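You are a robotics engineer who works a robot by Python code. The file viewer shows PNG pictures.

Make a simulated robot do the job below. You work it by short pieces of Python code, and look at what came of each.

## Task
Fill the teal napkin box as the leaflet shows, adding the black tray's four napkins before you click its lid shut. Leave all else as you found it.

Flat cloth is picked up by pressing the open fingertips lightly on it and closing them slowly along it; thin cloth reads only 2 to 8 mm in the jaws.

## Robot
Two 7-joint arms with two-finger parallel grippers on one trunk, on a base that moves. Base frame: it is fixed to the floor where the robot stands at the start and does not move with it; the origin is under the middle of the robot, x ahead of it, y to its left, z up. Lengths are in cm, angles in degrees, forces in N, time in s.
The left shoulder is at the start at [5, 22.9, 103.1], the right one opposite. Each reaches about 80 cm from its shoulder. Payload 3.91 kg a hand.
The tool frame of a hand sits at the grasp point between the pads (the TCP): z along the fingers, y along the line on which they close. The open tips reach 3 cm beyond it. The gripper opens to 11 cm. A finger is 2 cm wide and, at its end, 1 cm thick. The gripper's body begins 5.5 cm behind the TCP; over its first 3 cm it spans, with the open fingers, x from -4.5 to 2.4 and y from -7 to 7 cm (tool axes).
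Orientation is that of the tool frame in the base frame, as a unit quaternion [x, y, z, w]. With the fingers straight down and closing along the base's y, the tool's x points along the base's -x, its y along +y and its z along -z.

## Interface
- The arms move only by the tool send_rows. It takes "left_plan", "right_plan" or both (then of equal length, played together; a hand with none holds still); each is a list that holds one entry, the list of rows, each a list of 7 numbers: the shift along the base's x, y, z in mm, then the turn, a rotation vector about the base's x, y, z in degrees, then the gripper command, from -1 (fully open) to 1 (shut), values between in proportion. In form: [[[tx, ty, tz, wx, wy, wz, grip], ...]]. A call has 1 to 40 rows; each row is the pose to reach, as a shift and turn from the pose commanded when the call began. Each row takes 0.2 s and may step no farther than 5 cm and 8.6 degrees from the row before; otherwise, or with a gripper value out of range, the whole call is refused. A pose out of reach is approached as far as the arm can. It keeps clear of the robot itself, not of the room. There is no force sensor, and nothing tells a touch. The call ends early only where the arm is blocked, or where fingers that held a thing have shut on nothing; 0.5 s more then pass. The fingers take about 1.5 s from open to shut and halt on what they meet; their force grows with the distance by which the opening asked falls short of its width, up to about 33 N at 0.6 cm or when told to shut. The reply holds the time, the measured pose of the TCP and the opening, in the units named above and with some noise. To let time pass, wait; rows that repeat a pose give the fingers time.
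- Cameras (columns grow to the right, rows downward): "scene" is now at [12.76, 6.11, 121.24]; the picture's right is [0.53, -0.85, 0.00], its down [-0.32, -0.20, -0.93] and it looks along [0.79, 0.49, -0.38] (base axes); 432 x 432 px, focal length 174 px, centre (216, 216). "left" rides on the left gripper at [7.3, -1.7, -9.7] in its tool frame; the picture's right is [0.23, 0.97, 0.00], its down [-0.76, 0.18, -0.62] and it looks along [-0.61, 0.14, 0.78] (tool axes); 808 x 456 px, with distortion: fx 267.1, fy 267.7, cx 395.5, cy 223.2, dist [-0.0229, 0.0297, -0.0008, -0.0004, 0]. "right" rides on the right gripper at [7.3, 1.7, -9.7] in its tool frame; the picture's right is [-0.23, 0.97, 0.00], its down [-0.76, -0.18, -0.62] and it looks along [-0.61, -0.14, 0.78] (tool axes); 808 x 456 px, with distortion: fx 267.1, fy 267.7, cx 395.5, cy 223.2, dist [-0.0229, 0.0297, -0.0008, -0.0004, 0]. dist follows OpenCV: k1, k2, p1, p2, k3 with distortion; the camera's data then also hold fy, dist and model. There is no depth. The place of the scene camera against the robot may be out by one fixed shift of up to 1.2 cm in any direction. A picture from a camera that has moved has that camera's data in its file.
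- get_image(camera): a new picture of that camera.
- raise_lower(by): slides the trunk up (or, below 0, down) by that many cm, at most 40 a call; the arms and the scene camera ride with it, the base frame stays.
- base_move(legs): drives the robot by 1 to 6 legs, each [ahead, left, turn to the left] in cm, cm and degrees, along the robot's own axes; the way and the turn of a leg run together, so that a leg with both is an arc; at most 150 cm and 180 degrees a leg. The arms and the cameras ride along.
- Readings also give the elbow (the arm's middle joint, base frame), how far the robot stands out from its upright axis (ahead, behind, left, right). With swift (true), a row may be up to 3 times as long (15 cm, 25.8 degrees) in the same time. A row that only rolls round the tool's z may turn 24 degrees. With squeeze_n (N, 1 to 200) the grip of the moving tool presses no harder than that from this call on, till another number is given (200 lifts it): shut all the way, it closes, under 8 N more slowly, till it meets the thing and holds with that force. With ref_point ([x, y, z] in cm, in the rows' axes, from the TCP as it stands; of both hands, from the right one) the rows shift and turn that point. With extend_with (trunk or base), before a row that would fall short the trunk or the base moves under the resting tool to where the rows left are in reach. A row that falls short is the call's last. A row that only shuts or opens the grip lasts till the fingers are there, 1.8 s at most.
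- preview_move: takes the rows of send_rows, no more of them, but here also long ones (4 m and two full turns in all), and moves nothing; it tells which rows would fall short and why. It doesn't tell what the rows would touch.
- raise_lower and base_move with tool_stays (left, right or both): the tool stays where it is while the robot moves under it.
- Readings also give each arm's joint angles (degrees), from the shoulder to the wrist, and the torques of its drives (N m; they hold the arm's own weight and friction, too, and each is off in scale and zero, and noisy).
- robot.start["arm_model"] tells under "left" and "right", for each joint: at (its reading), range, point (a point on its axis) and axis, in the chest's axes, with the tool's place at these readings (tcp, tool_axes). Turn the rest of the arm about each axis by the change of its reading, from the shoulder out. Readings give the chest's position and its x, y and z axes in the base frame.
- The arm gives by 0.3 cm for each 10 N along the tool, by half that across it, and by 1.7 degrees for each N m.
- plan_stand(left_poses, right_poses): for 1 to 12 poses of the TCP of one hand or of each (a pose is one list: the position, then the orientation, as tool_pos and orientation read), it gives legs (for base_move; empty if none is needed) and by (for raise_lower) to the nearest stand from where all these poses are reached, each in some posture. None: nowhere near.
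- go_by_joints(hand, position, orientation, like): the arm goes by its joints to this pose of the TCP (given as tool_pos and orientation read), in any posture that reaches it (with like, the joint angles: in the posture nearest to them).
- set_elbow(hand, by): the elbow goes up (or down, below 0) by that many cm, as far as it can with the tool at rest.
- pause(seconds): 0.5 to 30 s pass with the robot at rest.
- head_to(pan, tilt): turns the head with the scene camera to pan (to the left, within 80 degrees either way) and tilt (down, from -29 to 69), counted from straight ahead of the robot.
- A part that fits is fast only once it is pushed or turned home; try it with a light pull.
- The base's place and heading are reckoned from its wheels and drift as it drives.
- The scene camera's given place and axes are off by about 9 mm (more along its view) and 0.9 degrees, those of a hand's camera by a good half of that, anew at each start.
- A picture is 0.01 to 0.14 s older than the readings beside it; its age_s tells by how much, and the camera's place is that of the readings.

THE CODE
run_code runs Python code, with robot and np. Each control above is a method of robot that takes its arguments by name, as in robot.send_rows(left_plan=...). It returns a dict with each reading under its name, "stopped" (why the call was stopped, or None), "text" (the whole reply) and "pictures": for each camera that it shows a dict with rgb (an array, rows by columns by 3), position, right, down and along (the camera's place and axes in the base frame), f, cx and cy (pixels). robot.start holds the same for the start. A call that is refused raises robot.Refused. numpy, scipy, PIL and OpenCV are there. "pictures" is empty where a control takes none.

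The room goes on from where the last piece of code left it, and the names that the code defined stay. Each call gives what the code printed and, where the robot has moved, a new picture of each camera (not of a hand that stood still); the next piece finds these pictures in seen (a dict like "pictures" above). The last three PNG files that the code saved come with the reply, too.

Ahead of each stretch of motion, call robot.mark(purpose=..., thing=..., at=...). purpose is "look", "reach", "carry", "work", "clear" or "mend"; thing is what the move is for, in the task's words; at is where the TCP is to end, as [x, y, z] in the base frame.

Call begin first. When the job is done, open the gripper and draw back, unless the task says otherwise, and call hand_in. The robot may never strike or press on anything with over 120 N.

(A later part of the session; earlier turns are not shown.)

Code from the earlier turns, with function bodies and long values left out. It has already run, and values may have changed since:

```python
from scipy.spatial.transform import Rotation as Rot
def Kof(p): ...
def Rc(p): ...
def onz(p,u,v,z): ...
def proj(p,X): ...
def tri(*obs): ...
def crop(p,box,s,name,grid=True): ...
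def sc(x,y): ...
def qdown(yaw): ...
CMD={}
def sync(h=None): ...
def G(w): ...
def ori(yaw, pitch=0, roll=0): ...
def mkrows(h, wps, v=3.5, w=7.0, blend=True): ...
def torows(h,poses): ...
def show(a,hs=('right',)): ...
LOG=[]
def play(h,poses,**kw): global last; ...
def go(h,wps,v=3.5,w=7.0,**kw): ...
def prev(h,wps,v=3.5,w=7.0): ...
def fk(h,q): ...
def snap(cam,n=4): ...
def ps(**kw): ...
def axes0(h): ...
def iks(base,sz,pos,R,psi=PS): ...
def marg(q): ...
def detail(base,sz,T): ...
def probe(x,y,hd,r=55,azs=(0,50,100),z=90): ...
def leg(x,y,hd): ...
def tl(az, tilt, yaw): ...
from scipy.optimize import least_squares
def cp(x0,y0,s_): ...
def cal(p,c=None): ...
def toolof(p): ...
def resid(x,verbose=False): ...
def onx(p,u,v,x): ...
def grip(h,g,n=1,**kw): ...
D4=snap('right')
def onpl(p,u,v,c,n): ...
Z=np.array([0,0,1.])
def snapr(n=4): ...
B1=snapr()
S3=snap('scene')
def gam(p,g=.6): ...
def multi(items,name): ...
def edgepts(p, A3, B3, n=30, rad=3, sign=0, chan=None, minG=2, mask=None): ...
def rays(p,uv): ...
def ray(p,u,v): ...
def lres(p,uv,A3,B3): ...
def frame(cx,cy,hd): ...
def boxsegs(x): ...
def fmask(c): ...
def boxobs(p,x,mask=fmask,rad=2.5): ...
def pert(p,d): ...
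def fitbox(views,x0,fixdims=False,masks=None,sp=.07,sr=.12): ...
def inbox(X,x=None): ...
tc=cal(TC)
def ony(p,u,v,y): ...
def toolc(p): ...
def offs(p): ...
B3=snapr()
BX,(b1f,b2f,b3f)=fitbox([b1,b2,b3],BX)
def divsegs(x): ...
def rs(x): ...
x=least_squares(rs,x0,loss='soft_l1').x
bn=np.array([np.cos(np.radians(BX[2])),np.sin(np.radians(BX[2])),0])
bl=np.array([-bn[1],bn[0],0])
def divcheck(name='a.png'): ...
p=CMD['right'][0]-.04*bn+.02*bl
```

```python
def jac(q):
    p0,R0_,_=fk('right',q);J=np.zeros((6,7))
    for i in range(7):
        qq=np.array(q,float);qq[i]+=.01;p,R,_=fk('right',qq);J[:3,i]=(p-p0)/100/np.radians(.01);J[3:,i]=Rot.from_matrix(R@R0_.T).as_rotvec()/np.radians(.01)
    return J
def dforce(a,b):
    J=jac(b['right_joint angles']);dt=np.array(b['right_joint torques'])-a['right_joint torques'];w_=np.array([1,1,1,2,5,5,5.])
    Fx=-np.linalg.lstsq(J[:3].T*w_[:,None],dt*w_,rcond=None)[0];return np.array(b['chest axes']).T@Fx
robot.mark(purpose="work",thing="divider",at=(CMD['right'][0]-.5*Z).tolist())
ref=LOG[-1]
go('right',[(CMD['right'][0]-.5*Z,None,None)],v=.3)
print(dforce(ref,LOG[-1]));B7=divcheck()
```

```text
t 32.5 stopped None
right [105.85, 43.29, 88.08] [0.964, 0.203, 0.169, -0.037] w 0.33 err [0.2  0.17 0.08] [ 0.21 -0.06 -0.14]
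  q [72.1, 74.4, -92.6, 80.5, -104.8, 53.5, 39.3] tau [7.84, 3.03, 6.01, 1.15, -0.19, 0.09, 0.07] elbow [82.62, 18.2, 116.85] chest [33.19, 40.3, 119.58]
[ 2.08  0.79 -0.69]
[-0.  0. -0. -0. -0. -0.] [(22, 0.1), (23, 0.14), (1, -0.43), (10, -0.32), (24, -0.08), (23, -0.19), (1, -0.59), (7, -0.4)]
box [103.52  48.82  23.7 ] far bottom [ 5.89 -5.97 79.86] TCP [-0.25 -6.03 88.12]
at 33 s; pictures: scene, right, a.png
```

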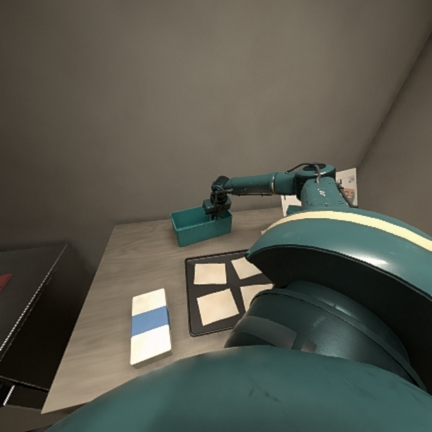

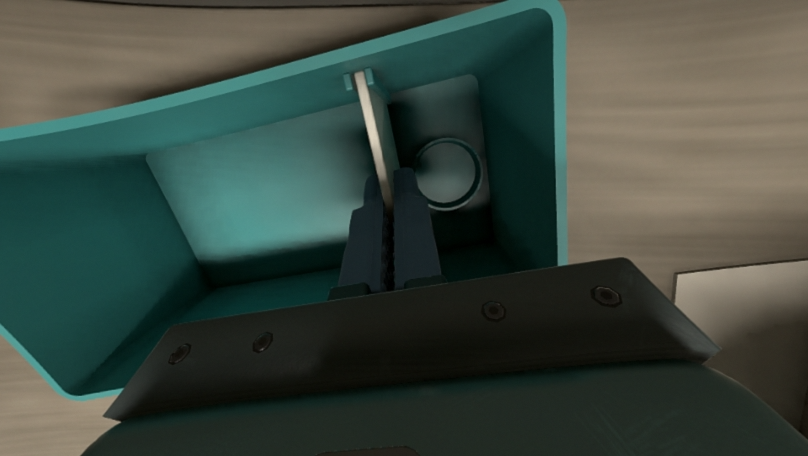

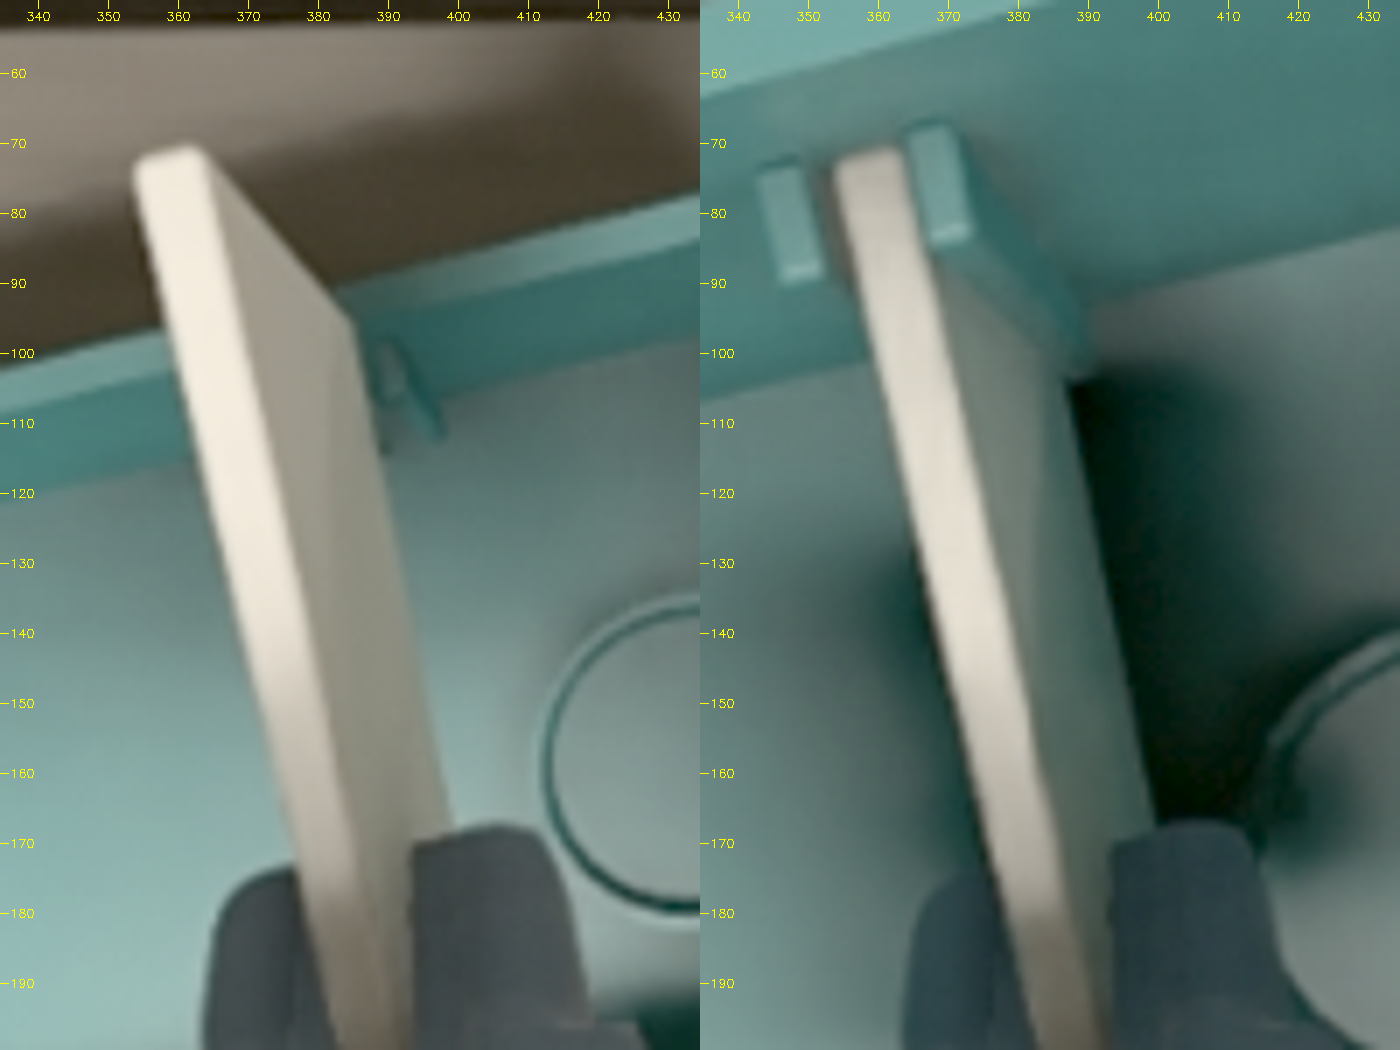

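```python
go('right',[(CMD['right'][0]-.45*Z+.04*bl,None,None)],v=.3)
print(dforce(ref,LOG[-1]));B8=divcheck()
```

```text
t 33.3 stopped None
right [105.62, 43.18, 87.99] [0.964, 0.203, 0.169, -0.037] w 0.33 err [-0.02  0.02  0.44] [ 0.21 -0.06 -0.14]
  q [71.9, 74.4, -92.5, 80.6, -104.8, 53.4, 39.3] tau [4.29, 1.19, 3.82, 0.72, 0.09, 0.0, 0.05] elbow [82.65, 18.29, 116.39] chest [33.11, 40.43, 119.77]
[-0.72 -1.61  9.84]
[-0.  0. -0. -0. -0. -0.] [(21, 0.13), (23, 0.17), (1, -0.27), (9, -0.16), (24, -0.1), (23, -0.2), (1, -0.38), (11, -0.25)]
box [103.45  48.79  23.56] far bottom [ 5.81 -5.98 79.84] TCP [-0.35 -6.04 88.09]
at 33 s; pictures: scene, a.png
```

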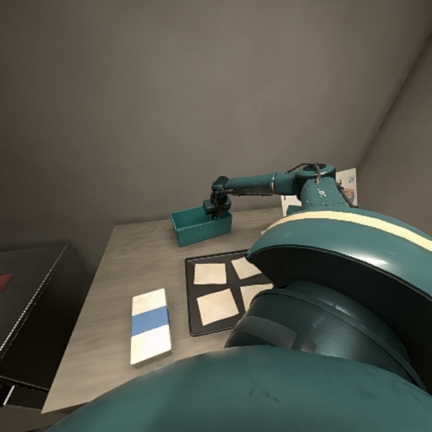

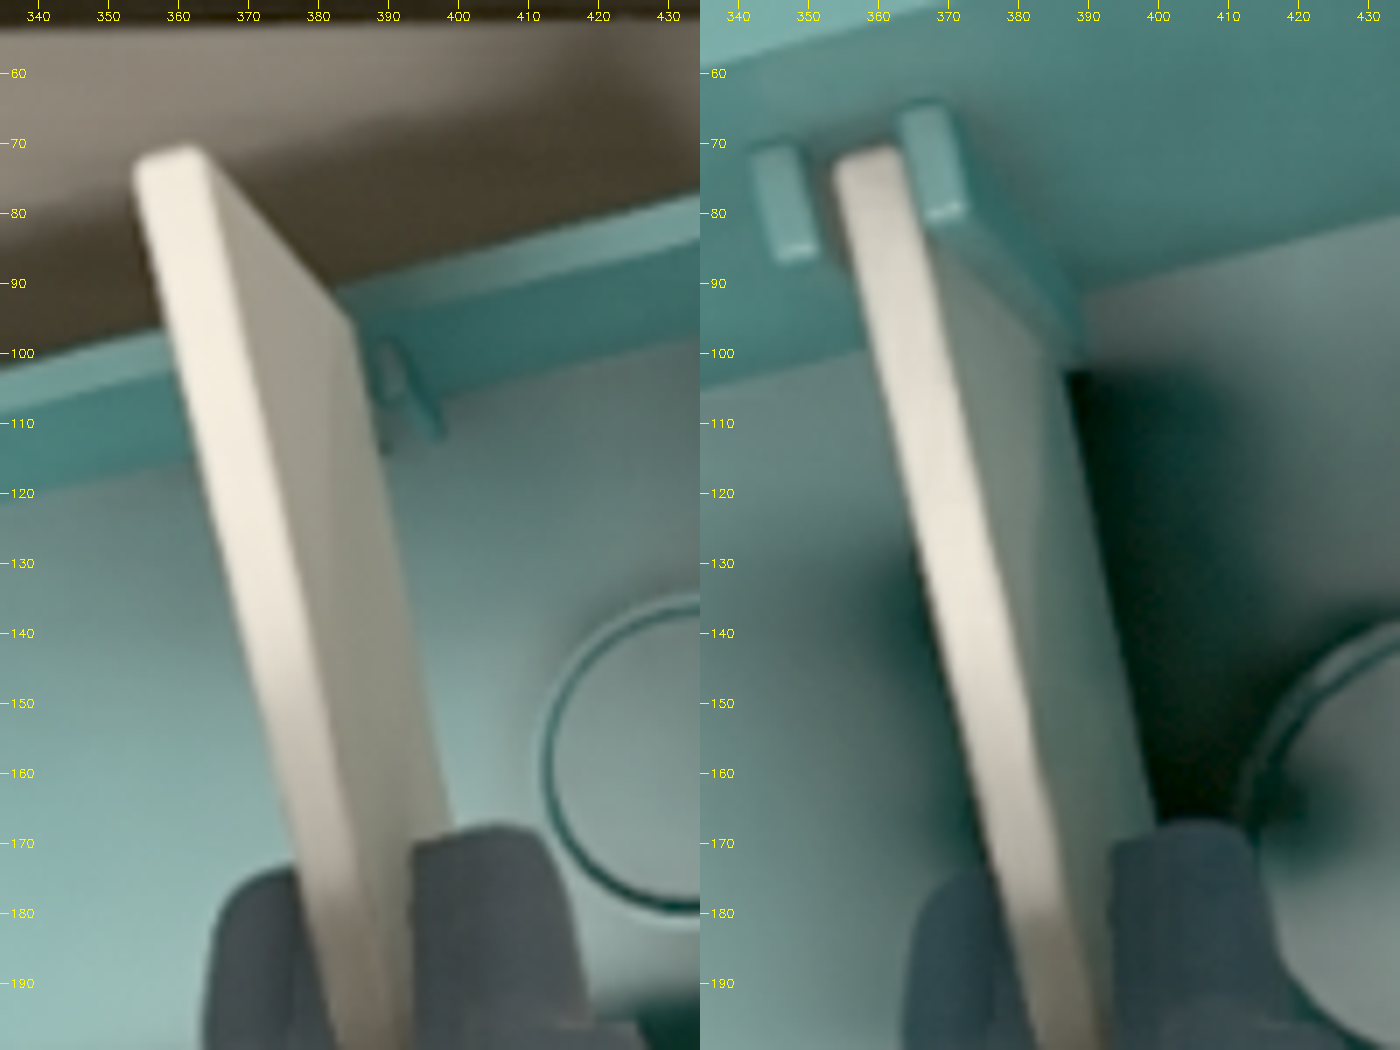

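```python
fb=frame(*BX[:3])
def floorsegs(x,f):
    z,hw,hl=x
    return [(f(hw,11,z),f(hw,-4,z)),(f(hw,-7.5,z),f(hw,-11,z)),(f(4.5,hl,z),f(-3,hl,z)),(f(4.8,-hl,z),f(2.5,-hl,z)),(f(-hw,11,z),f(-hw,-4,z))]
V=[b1f,b2f,b3f];x=np.array([80.3,5.84,12.16])
O=[[edgepts(p,A3,B3_,15,2.5,mask=fmask) for A3,B3_ in floorsegs(x,fb)] for p in V]
O[0][2]=O[0][4]=np.zeros((0,2))
rs=lambda x:np.concatenate([lres(p,uv,A3,B3_) for p,o in zip(V,O) for uv,(A3,B3_) in zip(o,floorsegs(x,fb))])
sol=least_squares(rs,x,loss='soft_l1');print(sol.x,np.std(sol.fun),[[len(u) for u in o] for o in O])
sol=least_squares(lambda z:rs([z[0],5.84,12.16]),[80.3],loss='soft_l1');print(sol.x,np.std(sol.fun))
bx8,(b8f,)=fitbox([cal(B8)],BX,True);f8=frame(*bx8[:3])
print('rib top',inbox(onz(b8f,367.8,72,88.3),bx8),inbox(onz(b8f,346.3,78.3,88.3),bx8),inbox(onz(b8f,367.8,72,88.6),bx8))
for z in(80,80.3,80.6): print(z,'rib foot',inbox(onz(b8f,389.8,101.8,z),bx8),'div bottom',inbox(onz(b8f,386.5,103,z),bx8),inbox(onz(b8f,399,167,z),bx8))
crop(gam(B8),(330,55,430,175),10,'a.png')
```

```text
[80.41  5.9  12.1 ] 0.33290376934275223 [[11, 0, 0, 15, 0], [9, 15, 15, 15, 1], [9, 13, 15, 14, 6]]
[80.35] 0.47116067207943063
[ 0.   -0.   -0.01 -0.02  0.   -0.  ] [(21, 0.14), (23, 0.2), (1, -0.09), (9, 0.01), (24, -0.11), (23, -0.19), (1, -0.24), (11, -0.07)]
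rib top [ 5.6  -6.41 88.3 ] [ 5.58 -5.56 88.3 ] [ 5.54 -6.44 88.6 ]
80 rib foot [ 5.37 -6.45 80.  ] div bottom [ 5.34 -6.21 80.  ] [ 1.04 -6.16 80.  ]
80.3 rib foot [ 5.33 -6.47 80.3 ] div bottom [ 5.31 -6.24 80.3 ] [ 1.07 -6.18 80.3 ]
80.6 rib foot [ 5.3  -6.48 80.6 ] div bottom [ 5.28 -6.26 80.6 ] [ 1.11 -6.21 80.6 ]
at 33 s; pictures: a.png
```

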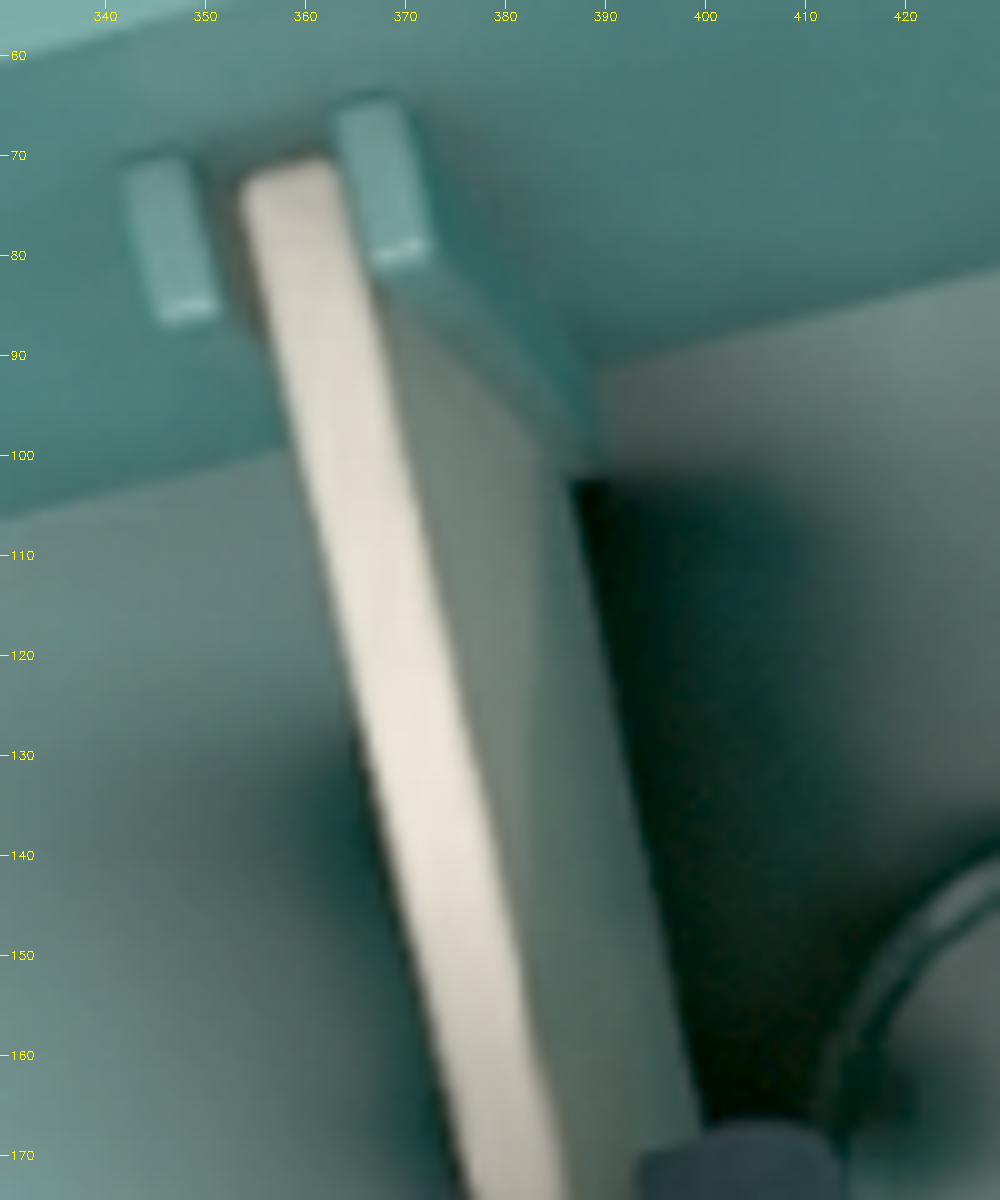

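```python
Q=np.array([onz(S3,*uv,84.3) for uv in[(131,297),(163,289),(171,349),(131,365)]]);print(Q,Q.mean(0),onz(b1f,286,267,84.3))
robot.mark(purpose="clear",thing="divider",at=(CMD['right'][0]+9*Z).tolist())
p,R,g=CMD['right']
play('right',[(p+.3*Z,R,G(1.5)),(p+.4*Z,R,G(3)),(p+.5*Z,R,G(3.5))]+[(p+dz*Z,R,G(w_)) for dz,w_ in((2,4),(5,4.5),(8,5))]+[(p+10.5*Z+2*bl,R,G(6)),(p+11.5*Z+3.5*bl-1*bn,R,G(7))])
B9=snapr();crop(gam(B9),(180,20,620,290),3.5,'a.png')
```

```text
[[71.22 67.76 84.3 ]
 [73.73 58.92 84.3 ]
 [58.67 53.37 84.3 ]
 [55.7  61.74 84.3 ]] [64.83 60.45 84.3 ] [69.13 67.23 84.3 ]
t 35.5 stopped None
right [103.26, 45.83, 99.1] [0.964, 0.202, 0.17, -0.036] w 6.98 err [-0.05 -0.13  0.05] [ 0.15 -0.19 -0.27]
  q [81.6, 77.0, -84.6, 91.1, -105.4, 72.2, 43.0] tau [7.86, 0.51, 7.17, 0.62, -0.26, -0.19, 0.06] elbow [82.56, 17.14, 118.69] chest [33.19, 40.32, 119.68]
at 35 s; pictures: scene, right, a.png
```

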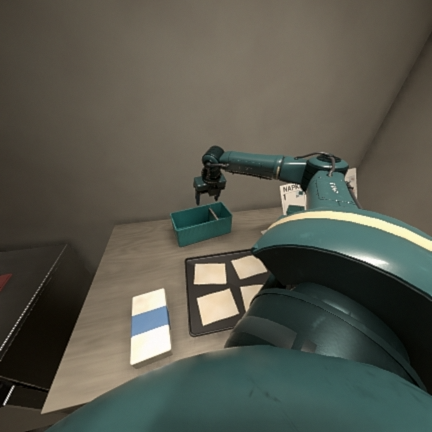

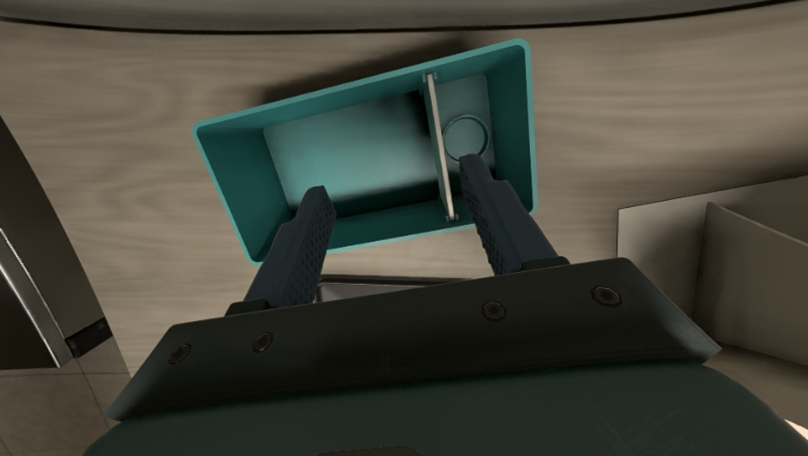

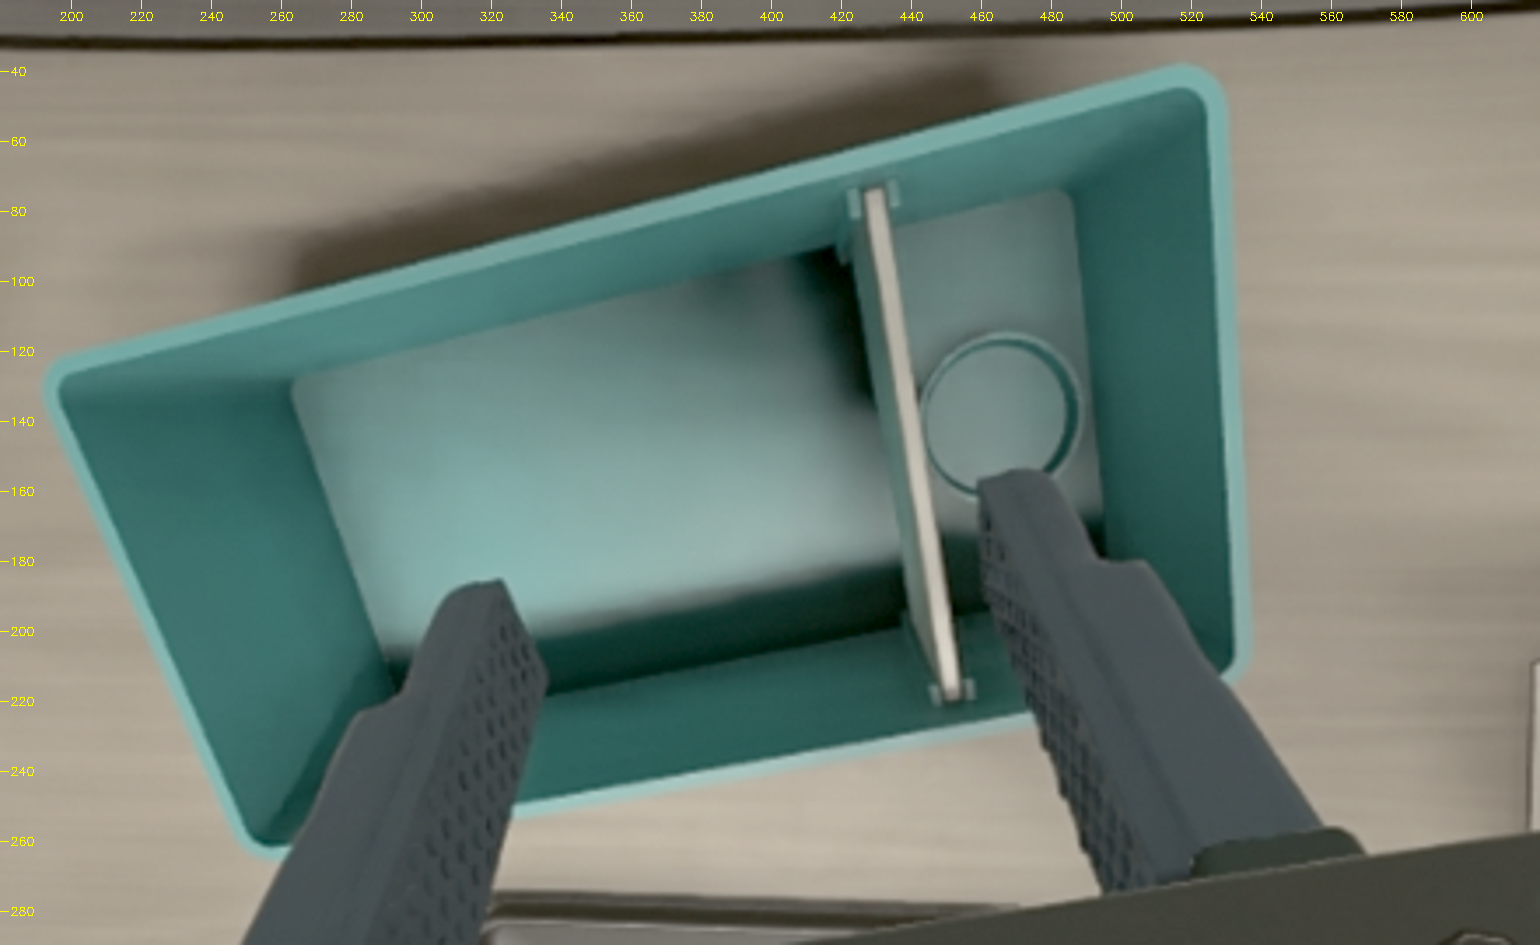

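```python
robot.mark(purpose="reach",thing="napkin pack",at=[63.3,60,84])
go('right',[([66.5,61,97],ori(200.5),-1)],v=4.3)
P1=snapr();crop(P1,(280,0,560,300),4,'a.png')
```

```text
t 38.2 stopped None
right [66.33, 60.9, 97.04] [0.984, 0.176, 0.002, 0.0] w 10.81 err [-0.17 -0.1   0.04] [ 0.04 -0.23 -0.22]
  q [82.5, 40.2, -88.2, 120.2, -96.6, 90.3, 109.6] tau [9.83, 0.04, 6.19, 1.58, -0.11, 0.1, 0.02] elbow [84.12, 36.6, 116.15] chest [33.28, 40.37, 119.34]
at 38 s; pictures: scene, right, a.png
```

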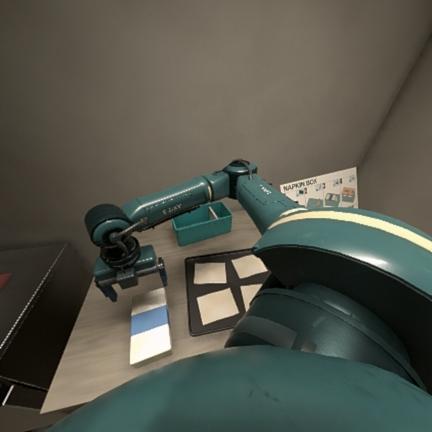

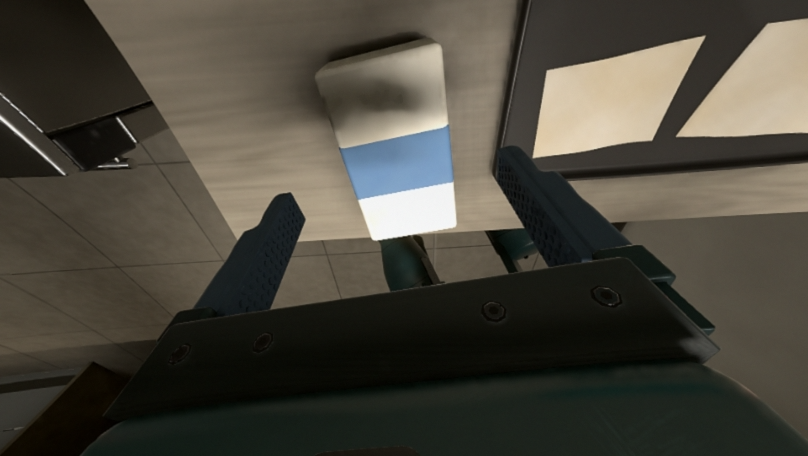

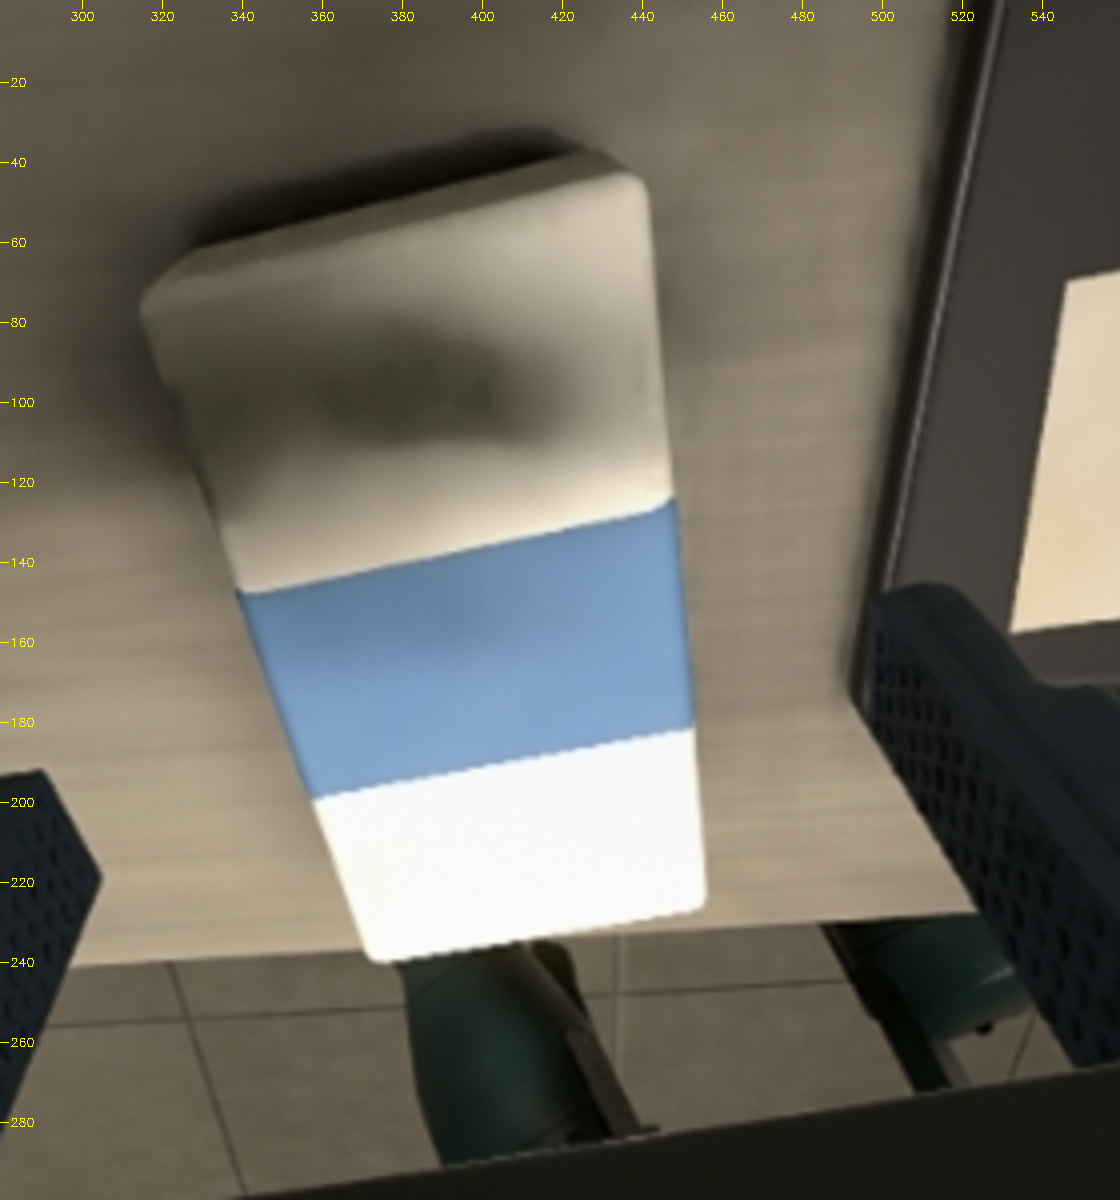

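```python
p1=cal(P1);K=cp(280,0,4)
print('corner',tri((p1,*K(137,297)),(b1f,285.5,266.5)))
print('nap corner',tri((p1,705.5,36),(b1f,537.5,252)))
for z in(84,84.5,85):
    Q=np.array([onz(p1,*K(*uv),z) for uv in[(137,304),(646,166),(707,907),(371,966)]]);print(z,Q.mean(0),np.linalg.norm(Q-np.roll(Q,1,0),axis=1),np.degrees(np.arctan2(*(Q[0]+Q[1]-Q[2]-Q[3])[1::-1])),Q[:2])
print('bottom edge',onz(p1,*K(200,247),80.1),onz(p1,*K(590,151),80.1))
crop(B1,(270,235,350,315),10,'a.png');crop(S3,(115,275,195,375),10,'b.png')
```

```text
corner (array([69.41, 67.1 , 84.6 ]), [0.14, 0.14])
nap corner (array([78.58, 22.74, 61.18]), [4.27, 4.27])
84 [62.82 59.84 84.  ] [16.96  9.55 17.02  9.47] 19.160056743556474 [[69.19 67.1  84.  ]
 [72.5  58.15 84.  ]]
84.5 [63.06 59.88 84.5 ] [16.59  9.34 16.64  9.26] 19.160056743556442 [[69.29 66.98 84.5 ]
 [72.52 58.23 84.5 ]]
85 [63.3  59.92 85.  ] [16.21  9.12 16.27  9.04] 19.160056743556492 [[69.39 66.86 85.  ]
 [72.55 58.31 85.  ]]
bottom edge [69.7  66.63 80.1 ] [72.42 58.71 80.1 ]
at 38 s; pictures: a.png, b.png
```

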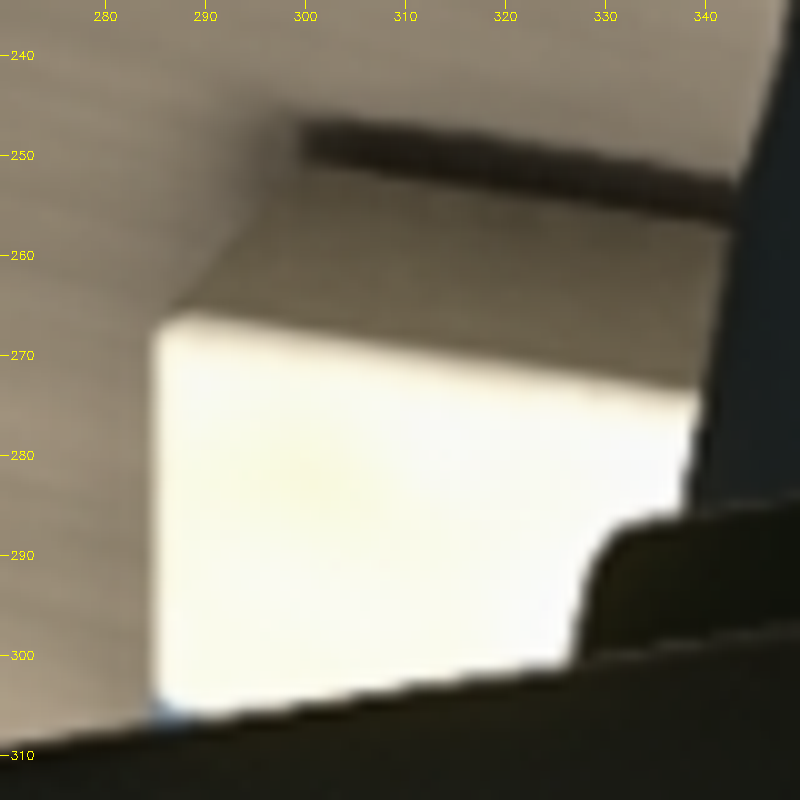

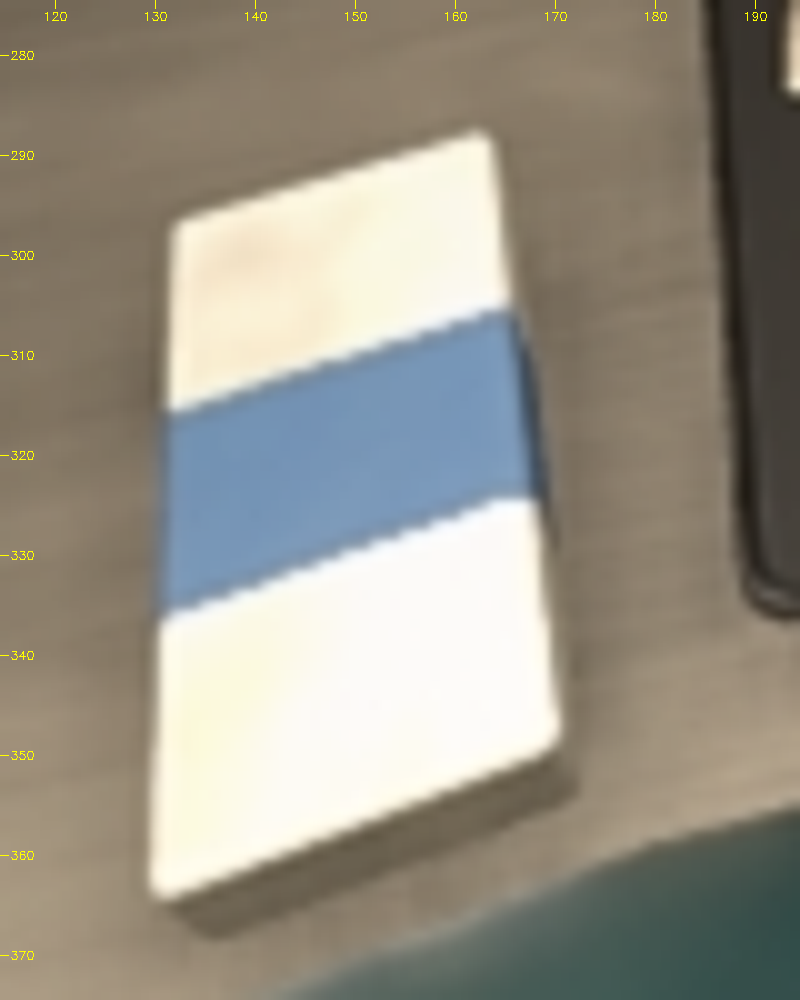

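```python
pn=np.array([np.cos(np.radians(19.16)),np.sin(np.radians(19.16)),0]);pl=np.array([-pn[1],pn[0],0]);pc=np.array([63.15,59.9,0])
robot.mark(purpose="reach",thing="napkin pack",at=(pc-6*pn+86.5*Z).tolist())
go('right',[(pc-5*pn+92.5*Z+[.1,.05,0],tl(19.4,12,199.4),None)],v=3)
P2=snapr();crop(P2,(260,0,580,300),4,'a.png')
```

```text
t 39.5 stopped None
right [58.47, 58.15, 92.63] [0.98, 0.166, 0.104, -0.019] w 10.81 err [-0.06 -0.16  0.13] [ 0.19 -0.08 -0.16]
  q [77.8, 27.0, -98.5, 131.5, -116.0, 95.7, 136.5] tau [8.63, -1.01, 5.38, 2.7, -0.29, 0.36, 0.1] elbow [81.32, 42.95, 113.5] chest [33.1, 40.38, 119.81]
at 39 s; pictures: scene, right, a.png
```

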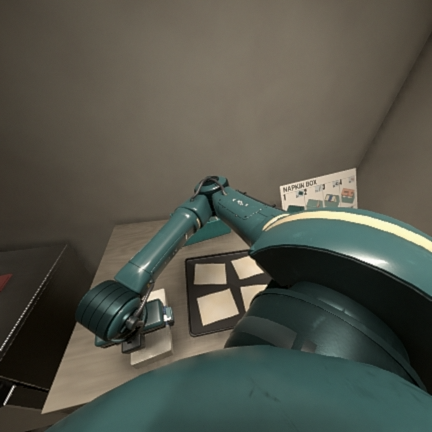

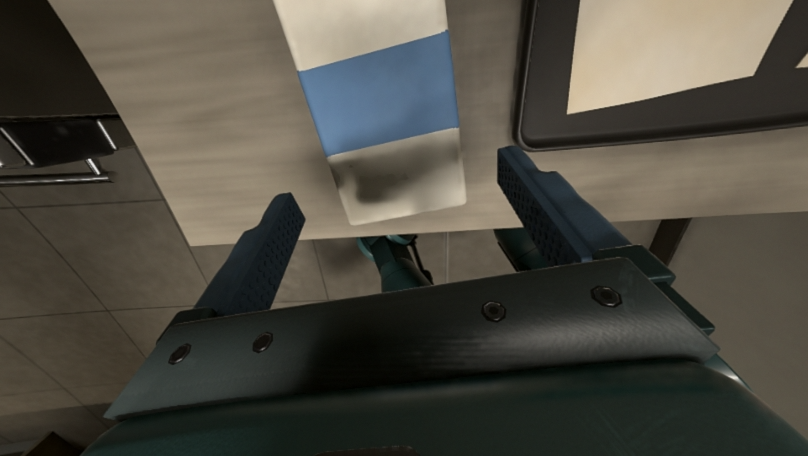

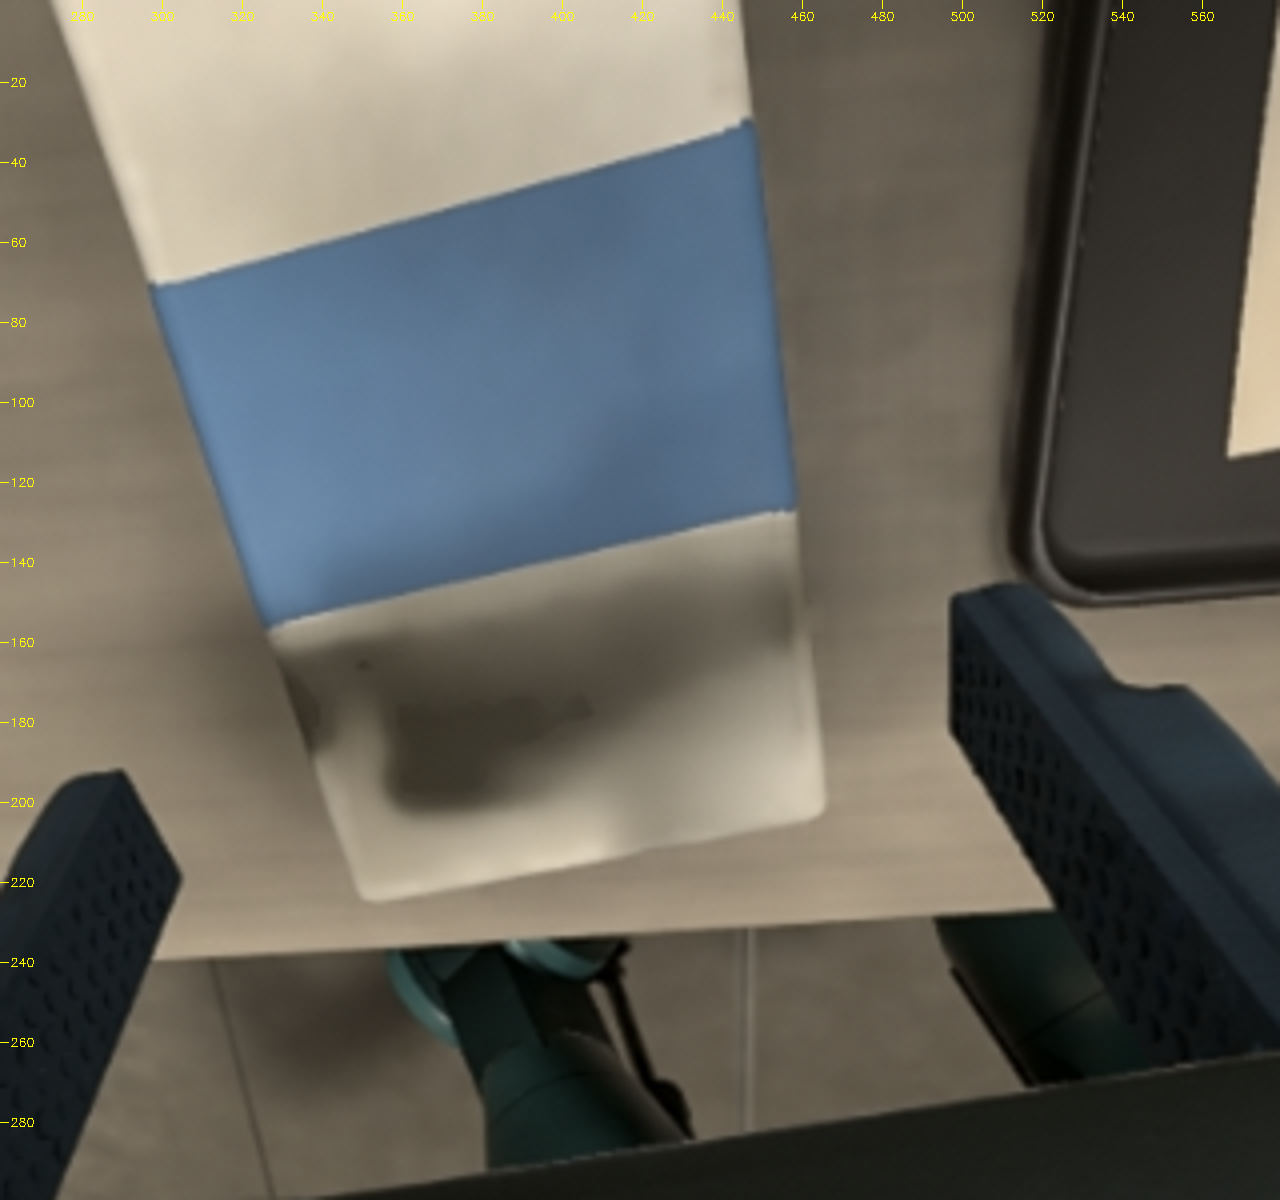

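```python
def blend(p,op=np.array([-.05,-.05,.07]),orr=np.array([.1,-.15,-.2]),k=.5):
    # mean of the read pose and the commanded pose with its usual offset
    q=cal(p);tp,tR=toolc(q);cp_,cR=p['cmd'][0]+op,Rot.from_rotvec(np.radians(orr))*p['cmd'][1]
    P=tp*(1-k)+cp_*k;R=Rot.from_rotvec((cR*tR.inv()).as_rotvec()*k)*tR
    q['position']=P+R.apply(tc['position']);q['right'],q['down'],q['along']=(R.as_matrix()@Rc(tc)).T;return q
p1=blend(P1);p2=blend(P2)
def packsegs(x):
    f=frame(*x[:3]);z,hl,hw,hb=x[3:7]
    return [(f(hb,3.8,z),f(hb,-3.8,z)),(f(-hb,3.8,z),f(-hb,-3.8,z)),(f(7,hw,z-.3),f(-7,hw,z-.3)),(f(7,-hw,z-.3),f(-7,-hw,z-.3)),(f(-hl+.07,3.8,z-.17),f(-hl+.07,-3.8,z-.17)),(f(hl,3.5,80.3),f(hl,-3.5,80.3))]
x=np.array([63.15,59.9,19.16,84.8,8.25,4.62,2.7])
for it in range(2):
    O=[[edgepts(p,A3,B3_,20,3.5 if it==0 else 2,minG=4) for A3,B3_ in packsegs(x)] for p in(p1,p2)]
    rs=lambda x:np.concatenate([lres(p,uv,A3,B3_) for p,o in zip((p1,p2),O) for uv,(A3,B3_) in zip(o,packsegs(x))])
    sol=least_squares(rs,x,loss='soft_l1');x=sol.x;print(x,np.std(sol.fun))
PK=x.copy()
print('nap corner',tri((p1,532.3,157.7),(p2,566.3,114.3)),'table corner',tri((p2,190,246),(cal(D4),-1,-1))[0]*0,onz(p2,190,246,80))
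```

```text
[63.04 59.94 19.34 84.57  8.49  4.69  2.65] 0.4769803492025562
[63.03 59.94 19.34 84.53  8.5   4.69  2.64] 0.42872889433100947
nap corner (array([63.5 , 45.35, 79.83]), [0.01, 0.01]) table corner [0. 0. 0.] [46.55 79.09 80.  ]
at 39 s; pictures: none, as the robot has not moved
```

```python
fp=frame(*PK[:3])
go('right',[(fp(-6.4,0,86.25)+[.05,.08,0],tl(19.55,12,199.55),None)],v=2)
P3=snapr()
grip('right',1)
P4=snapr();multi([(P3,(240,0,540,300),2.7),(P4,(240,0,540,300),2.7)],'a.png')
```

```text
t 40.8 stopped None
right [57.09, 57.82, 86.28] [0.981, 0.166, 0.103, -0.019] w 10.81 err [ 0.05 -0.08  0.03] [ 0.17  0.04 -0.32]
  q [70.3, 24.4, -105.4, 126.8, -126.8, 91.8, 137.9] tau [8.78, -1.19, 5.39, 3.44, -0.27, 0.3, 0.1] elbow [79.88, 43.07, 109.17] chest [33.11, 40.38, 119.81]
t 41.9 stopped None
right [57.01, 57.97, 86.4] [0.98, 0.166, 0.104, -0.019] w 9.31 err [-0.03  0.07  0.15] [ 0.19 -0.08 -0.31]
  q [70.4, 24.4, -105.3, 126.9, -126.7, 91.9, 137.9] tau [8.65, -0.88, 5.23, 3.31, -0.17, 0.27, 0.05] elbow [79.88, 43.07, 109.17] chest [33.11, 40.37, 119.81]
at 42 s; pictures: scene, right, a.png
```

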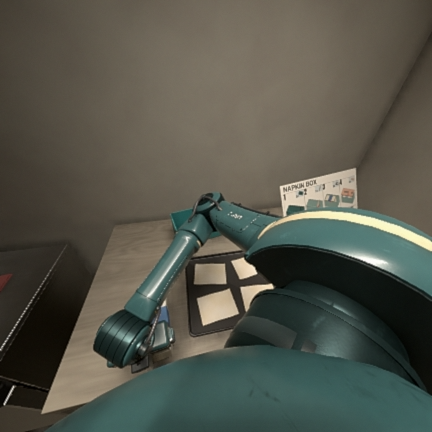

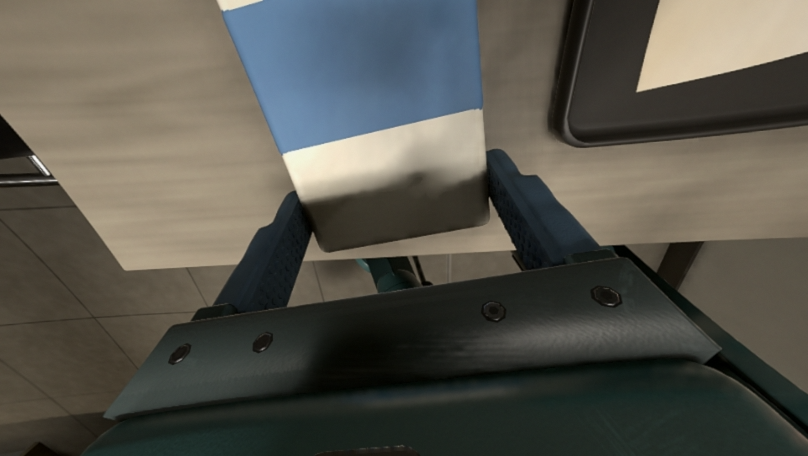

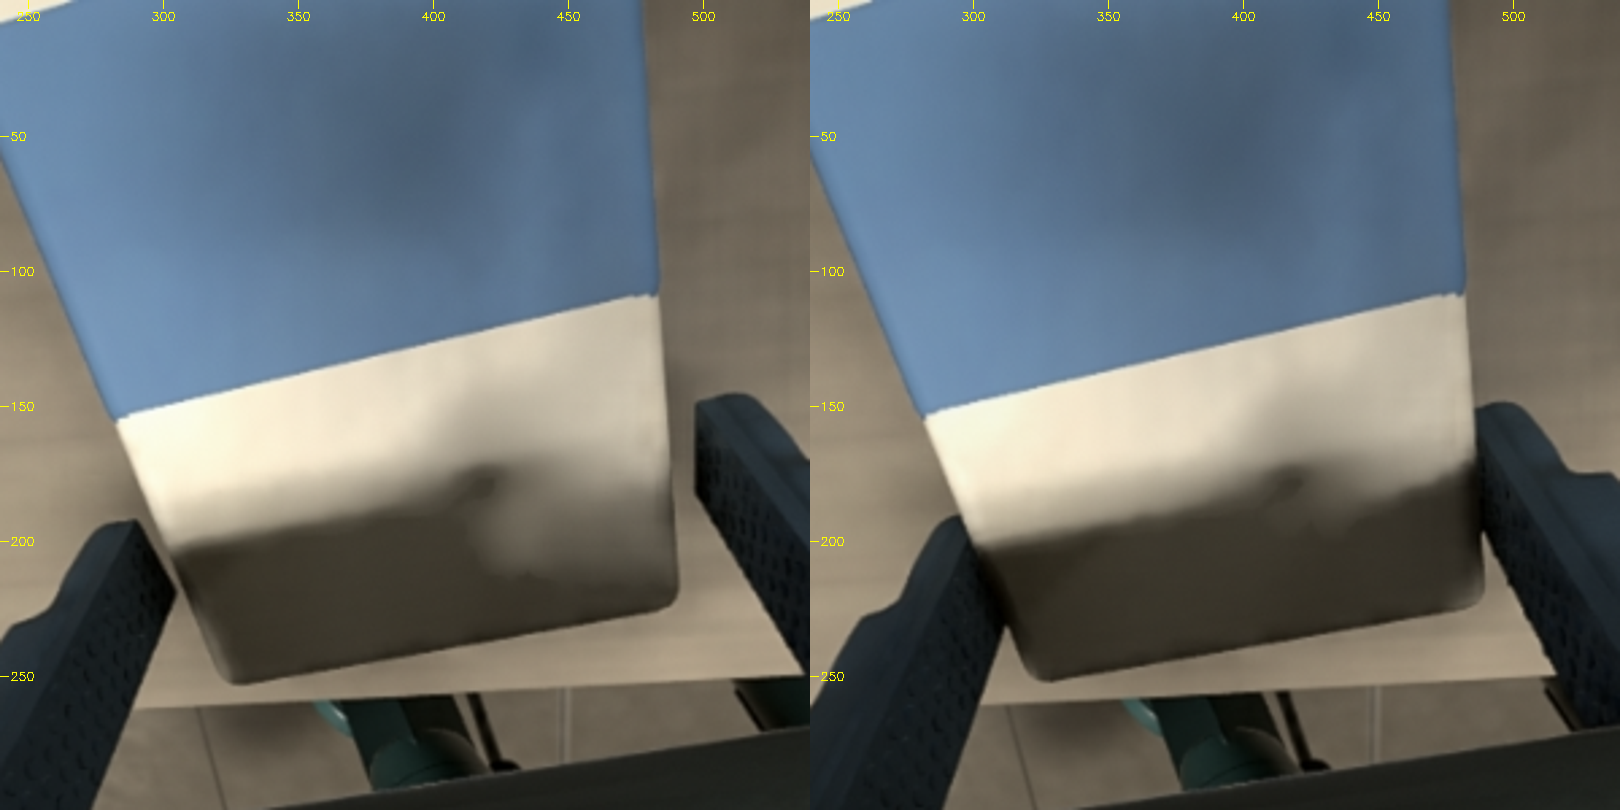

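```python
p3=blend(P3);V=(p1,p2,p3);x=PK.copy()
for it in range(2):
    O=[[edgepts(p,A3,B3_,20,3.5 if it==0 else 2,minG=4) for A3,B3_ in packsegs(x)] for p in V]
    rs=lambda x:np.concatenate([lres(p,uv,A3,B3_) for p,o in zip(V,O) for uv,(A3,B3_) in zip(o,packsegs(x))])
    sol=least_squares(rs,x,loss='soft_l1');x=sol.x;print(x,np.std(sol.fun))
PK=x.copy();fp=frame(*PK[:3]);tp,tR=toolc(p3)
PKT={k:tR.inv().apply(fp(*v)-tp) for k,v in dict(farTop=(PK[4],0,PK[3]),farBot=(PK[4],0,80),nearTop=(-PK[4],0,PK[3]),nearBot=(-PK[4],0,80)).items()};print(PKT)
robot.mark(purpose="carry",thing="napkin pack",at=fb(0,-3,90.3).tolist())
p,R,g=CMD['right']
play('right',[(p+dz*Z,R,1) for dz in(.4,1.3,2.6,4,5)])
P5=snapr();multi([(P4,(240,0,540,300),2.7),(P5,(240,0,540,300),2.7)],'a.png');print(dforce(LOG[-2],LOG[-1]))
```

```text
[62.99 59.95 19.33 84.54  8.55  4.74  2.67] 0.775459284782321
[62.99 59.95 19.33 84.53  8.56  4.74  2.67] 0.6874266205106015
{'farTop': array([14.21, -0.01,  4.87]), 'farBot': array([13.26, -0.01,  9.3 ]), 'nearTop': array([-2.52,  0.01,  1.26]), 'nearBot': array([-3.47,  0.02,  5.7 ])}
t 43.4 stopped None
right [56.97, 58.01, 91.33] [0.981, 0.166, 0.103, -0.018] w 9.31 err [-0.07  0.11  0.08] [ 0.06  0.02 -0.33]
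  q [75.7, 24.7, -99.9, 131.4, -118.1, 96.0, 139.0] tau [9.52, -0.49, 5.8, 3.06, -0.23, 0.49, 0.05] elbow [80.46, 43.78, 112.15] chest [33.19, 40.34, 119.59]
[-1.12 -0.04 -1.63]
at 43 s; pictures: scene, right, a.png
```

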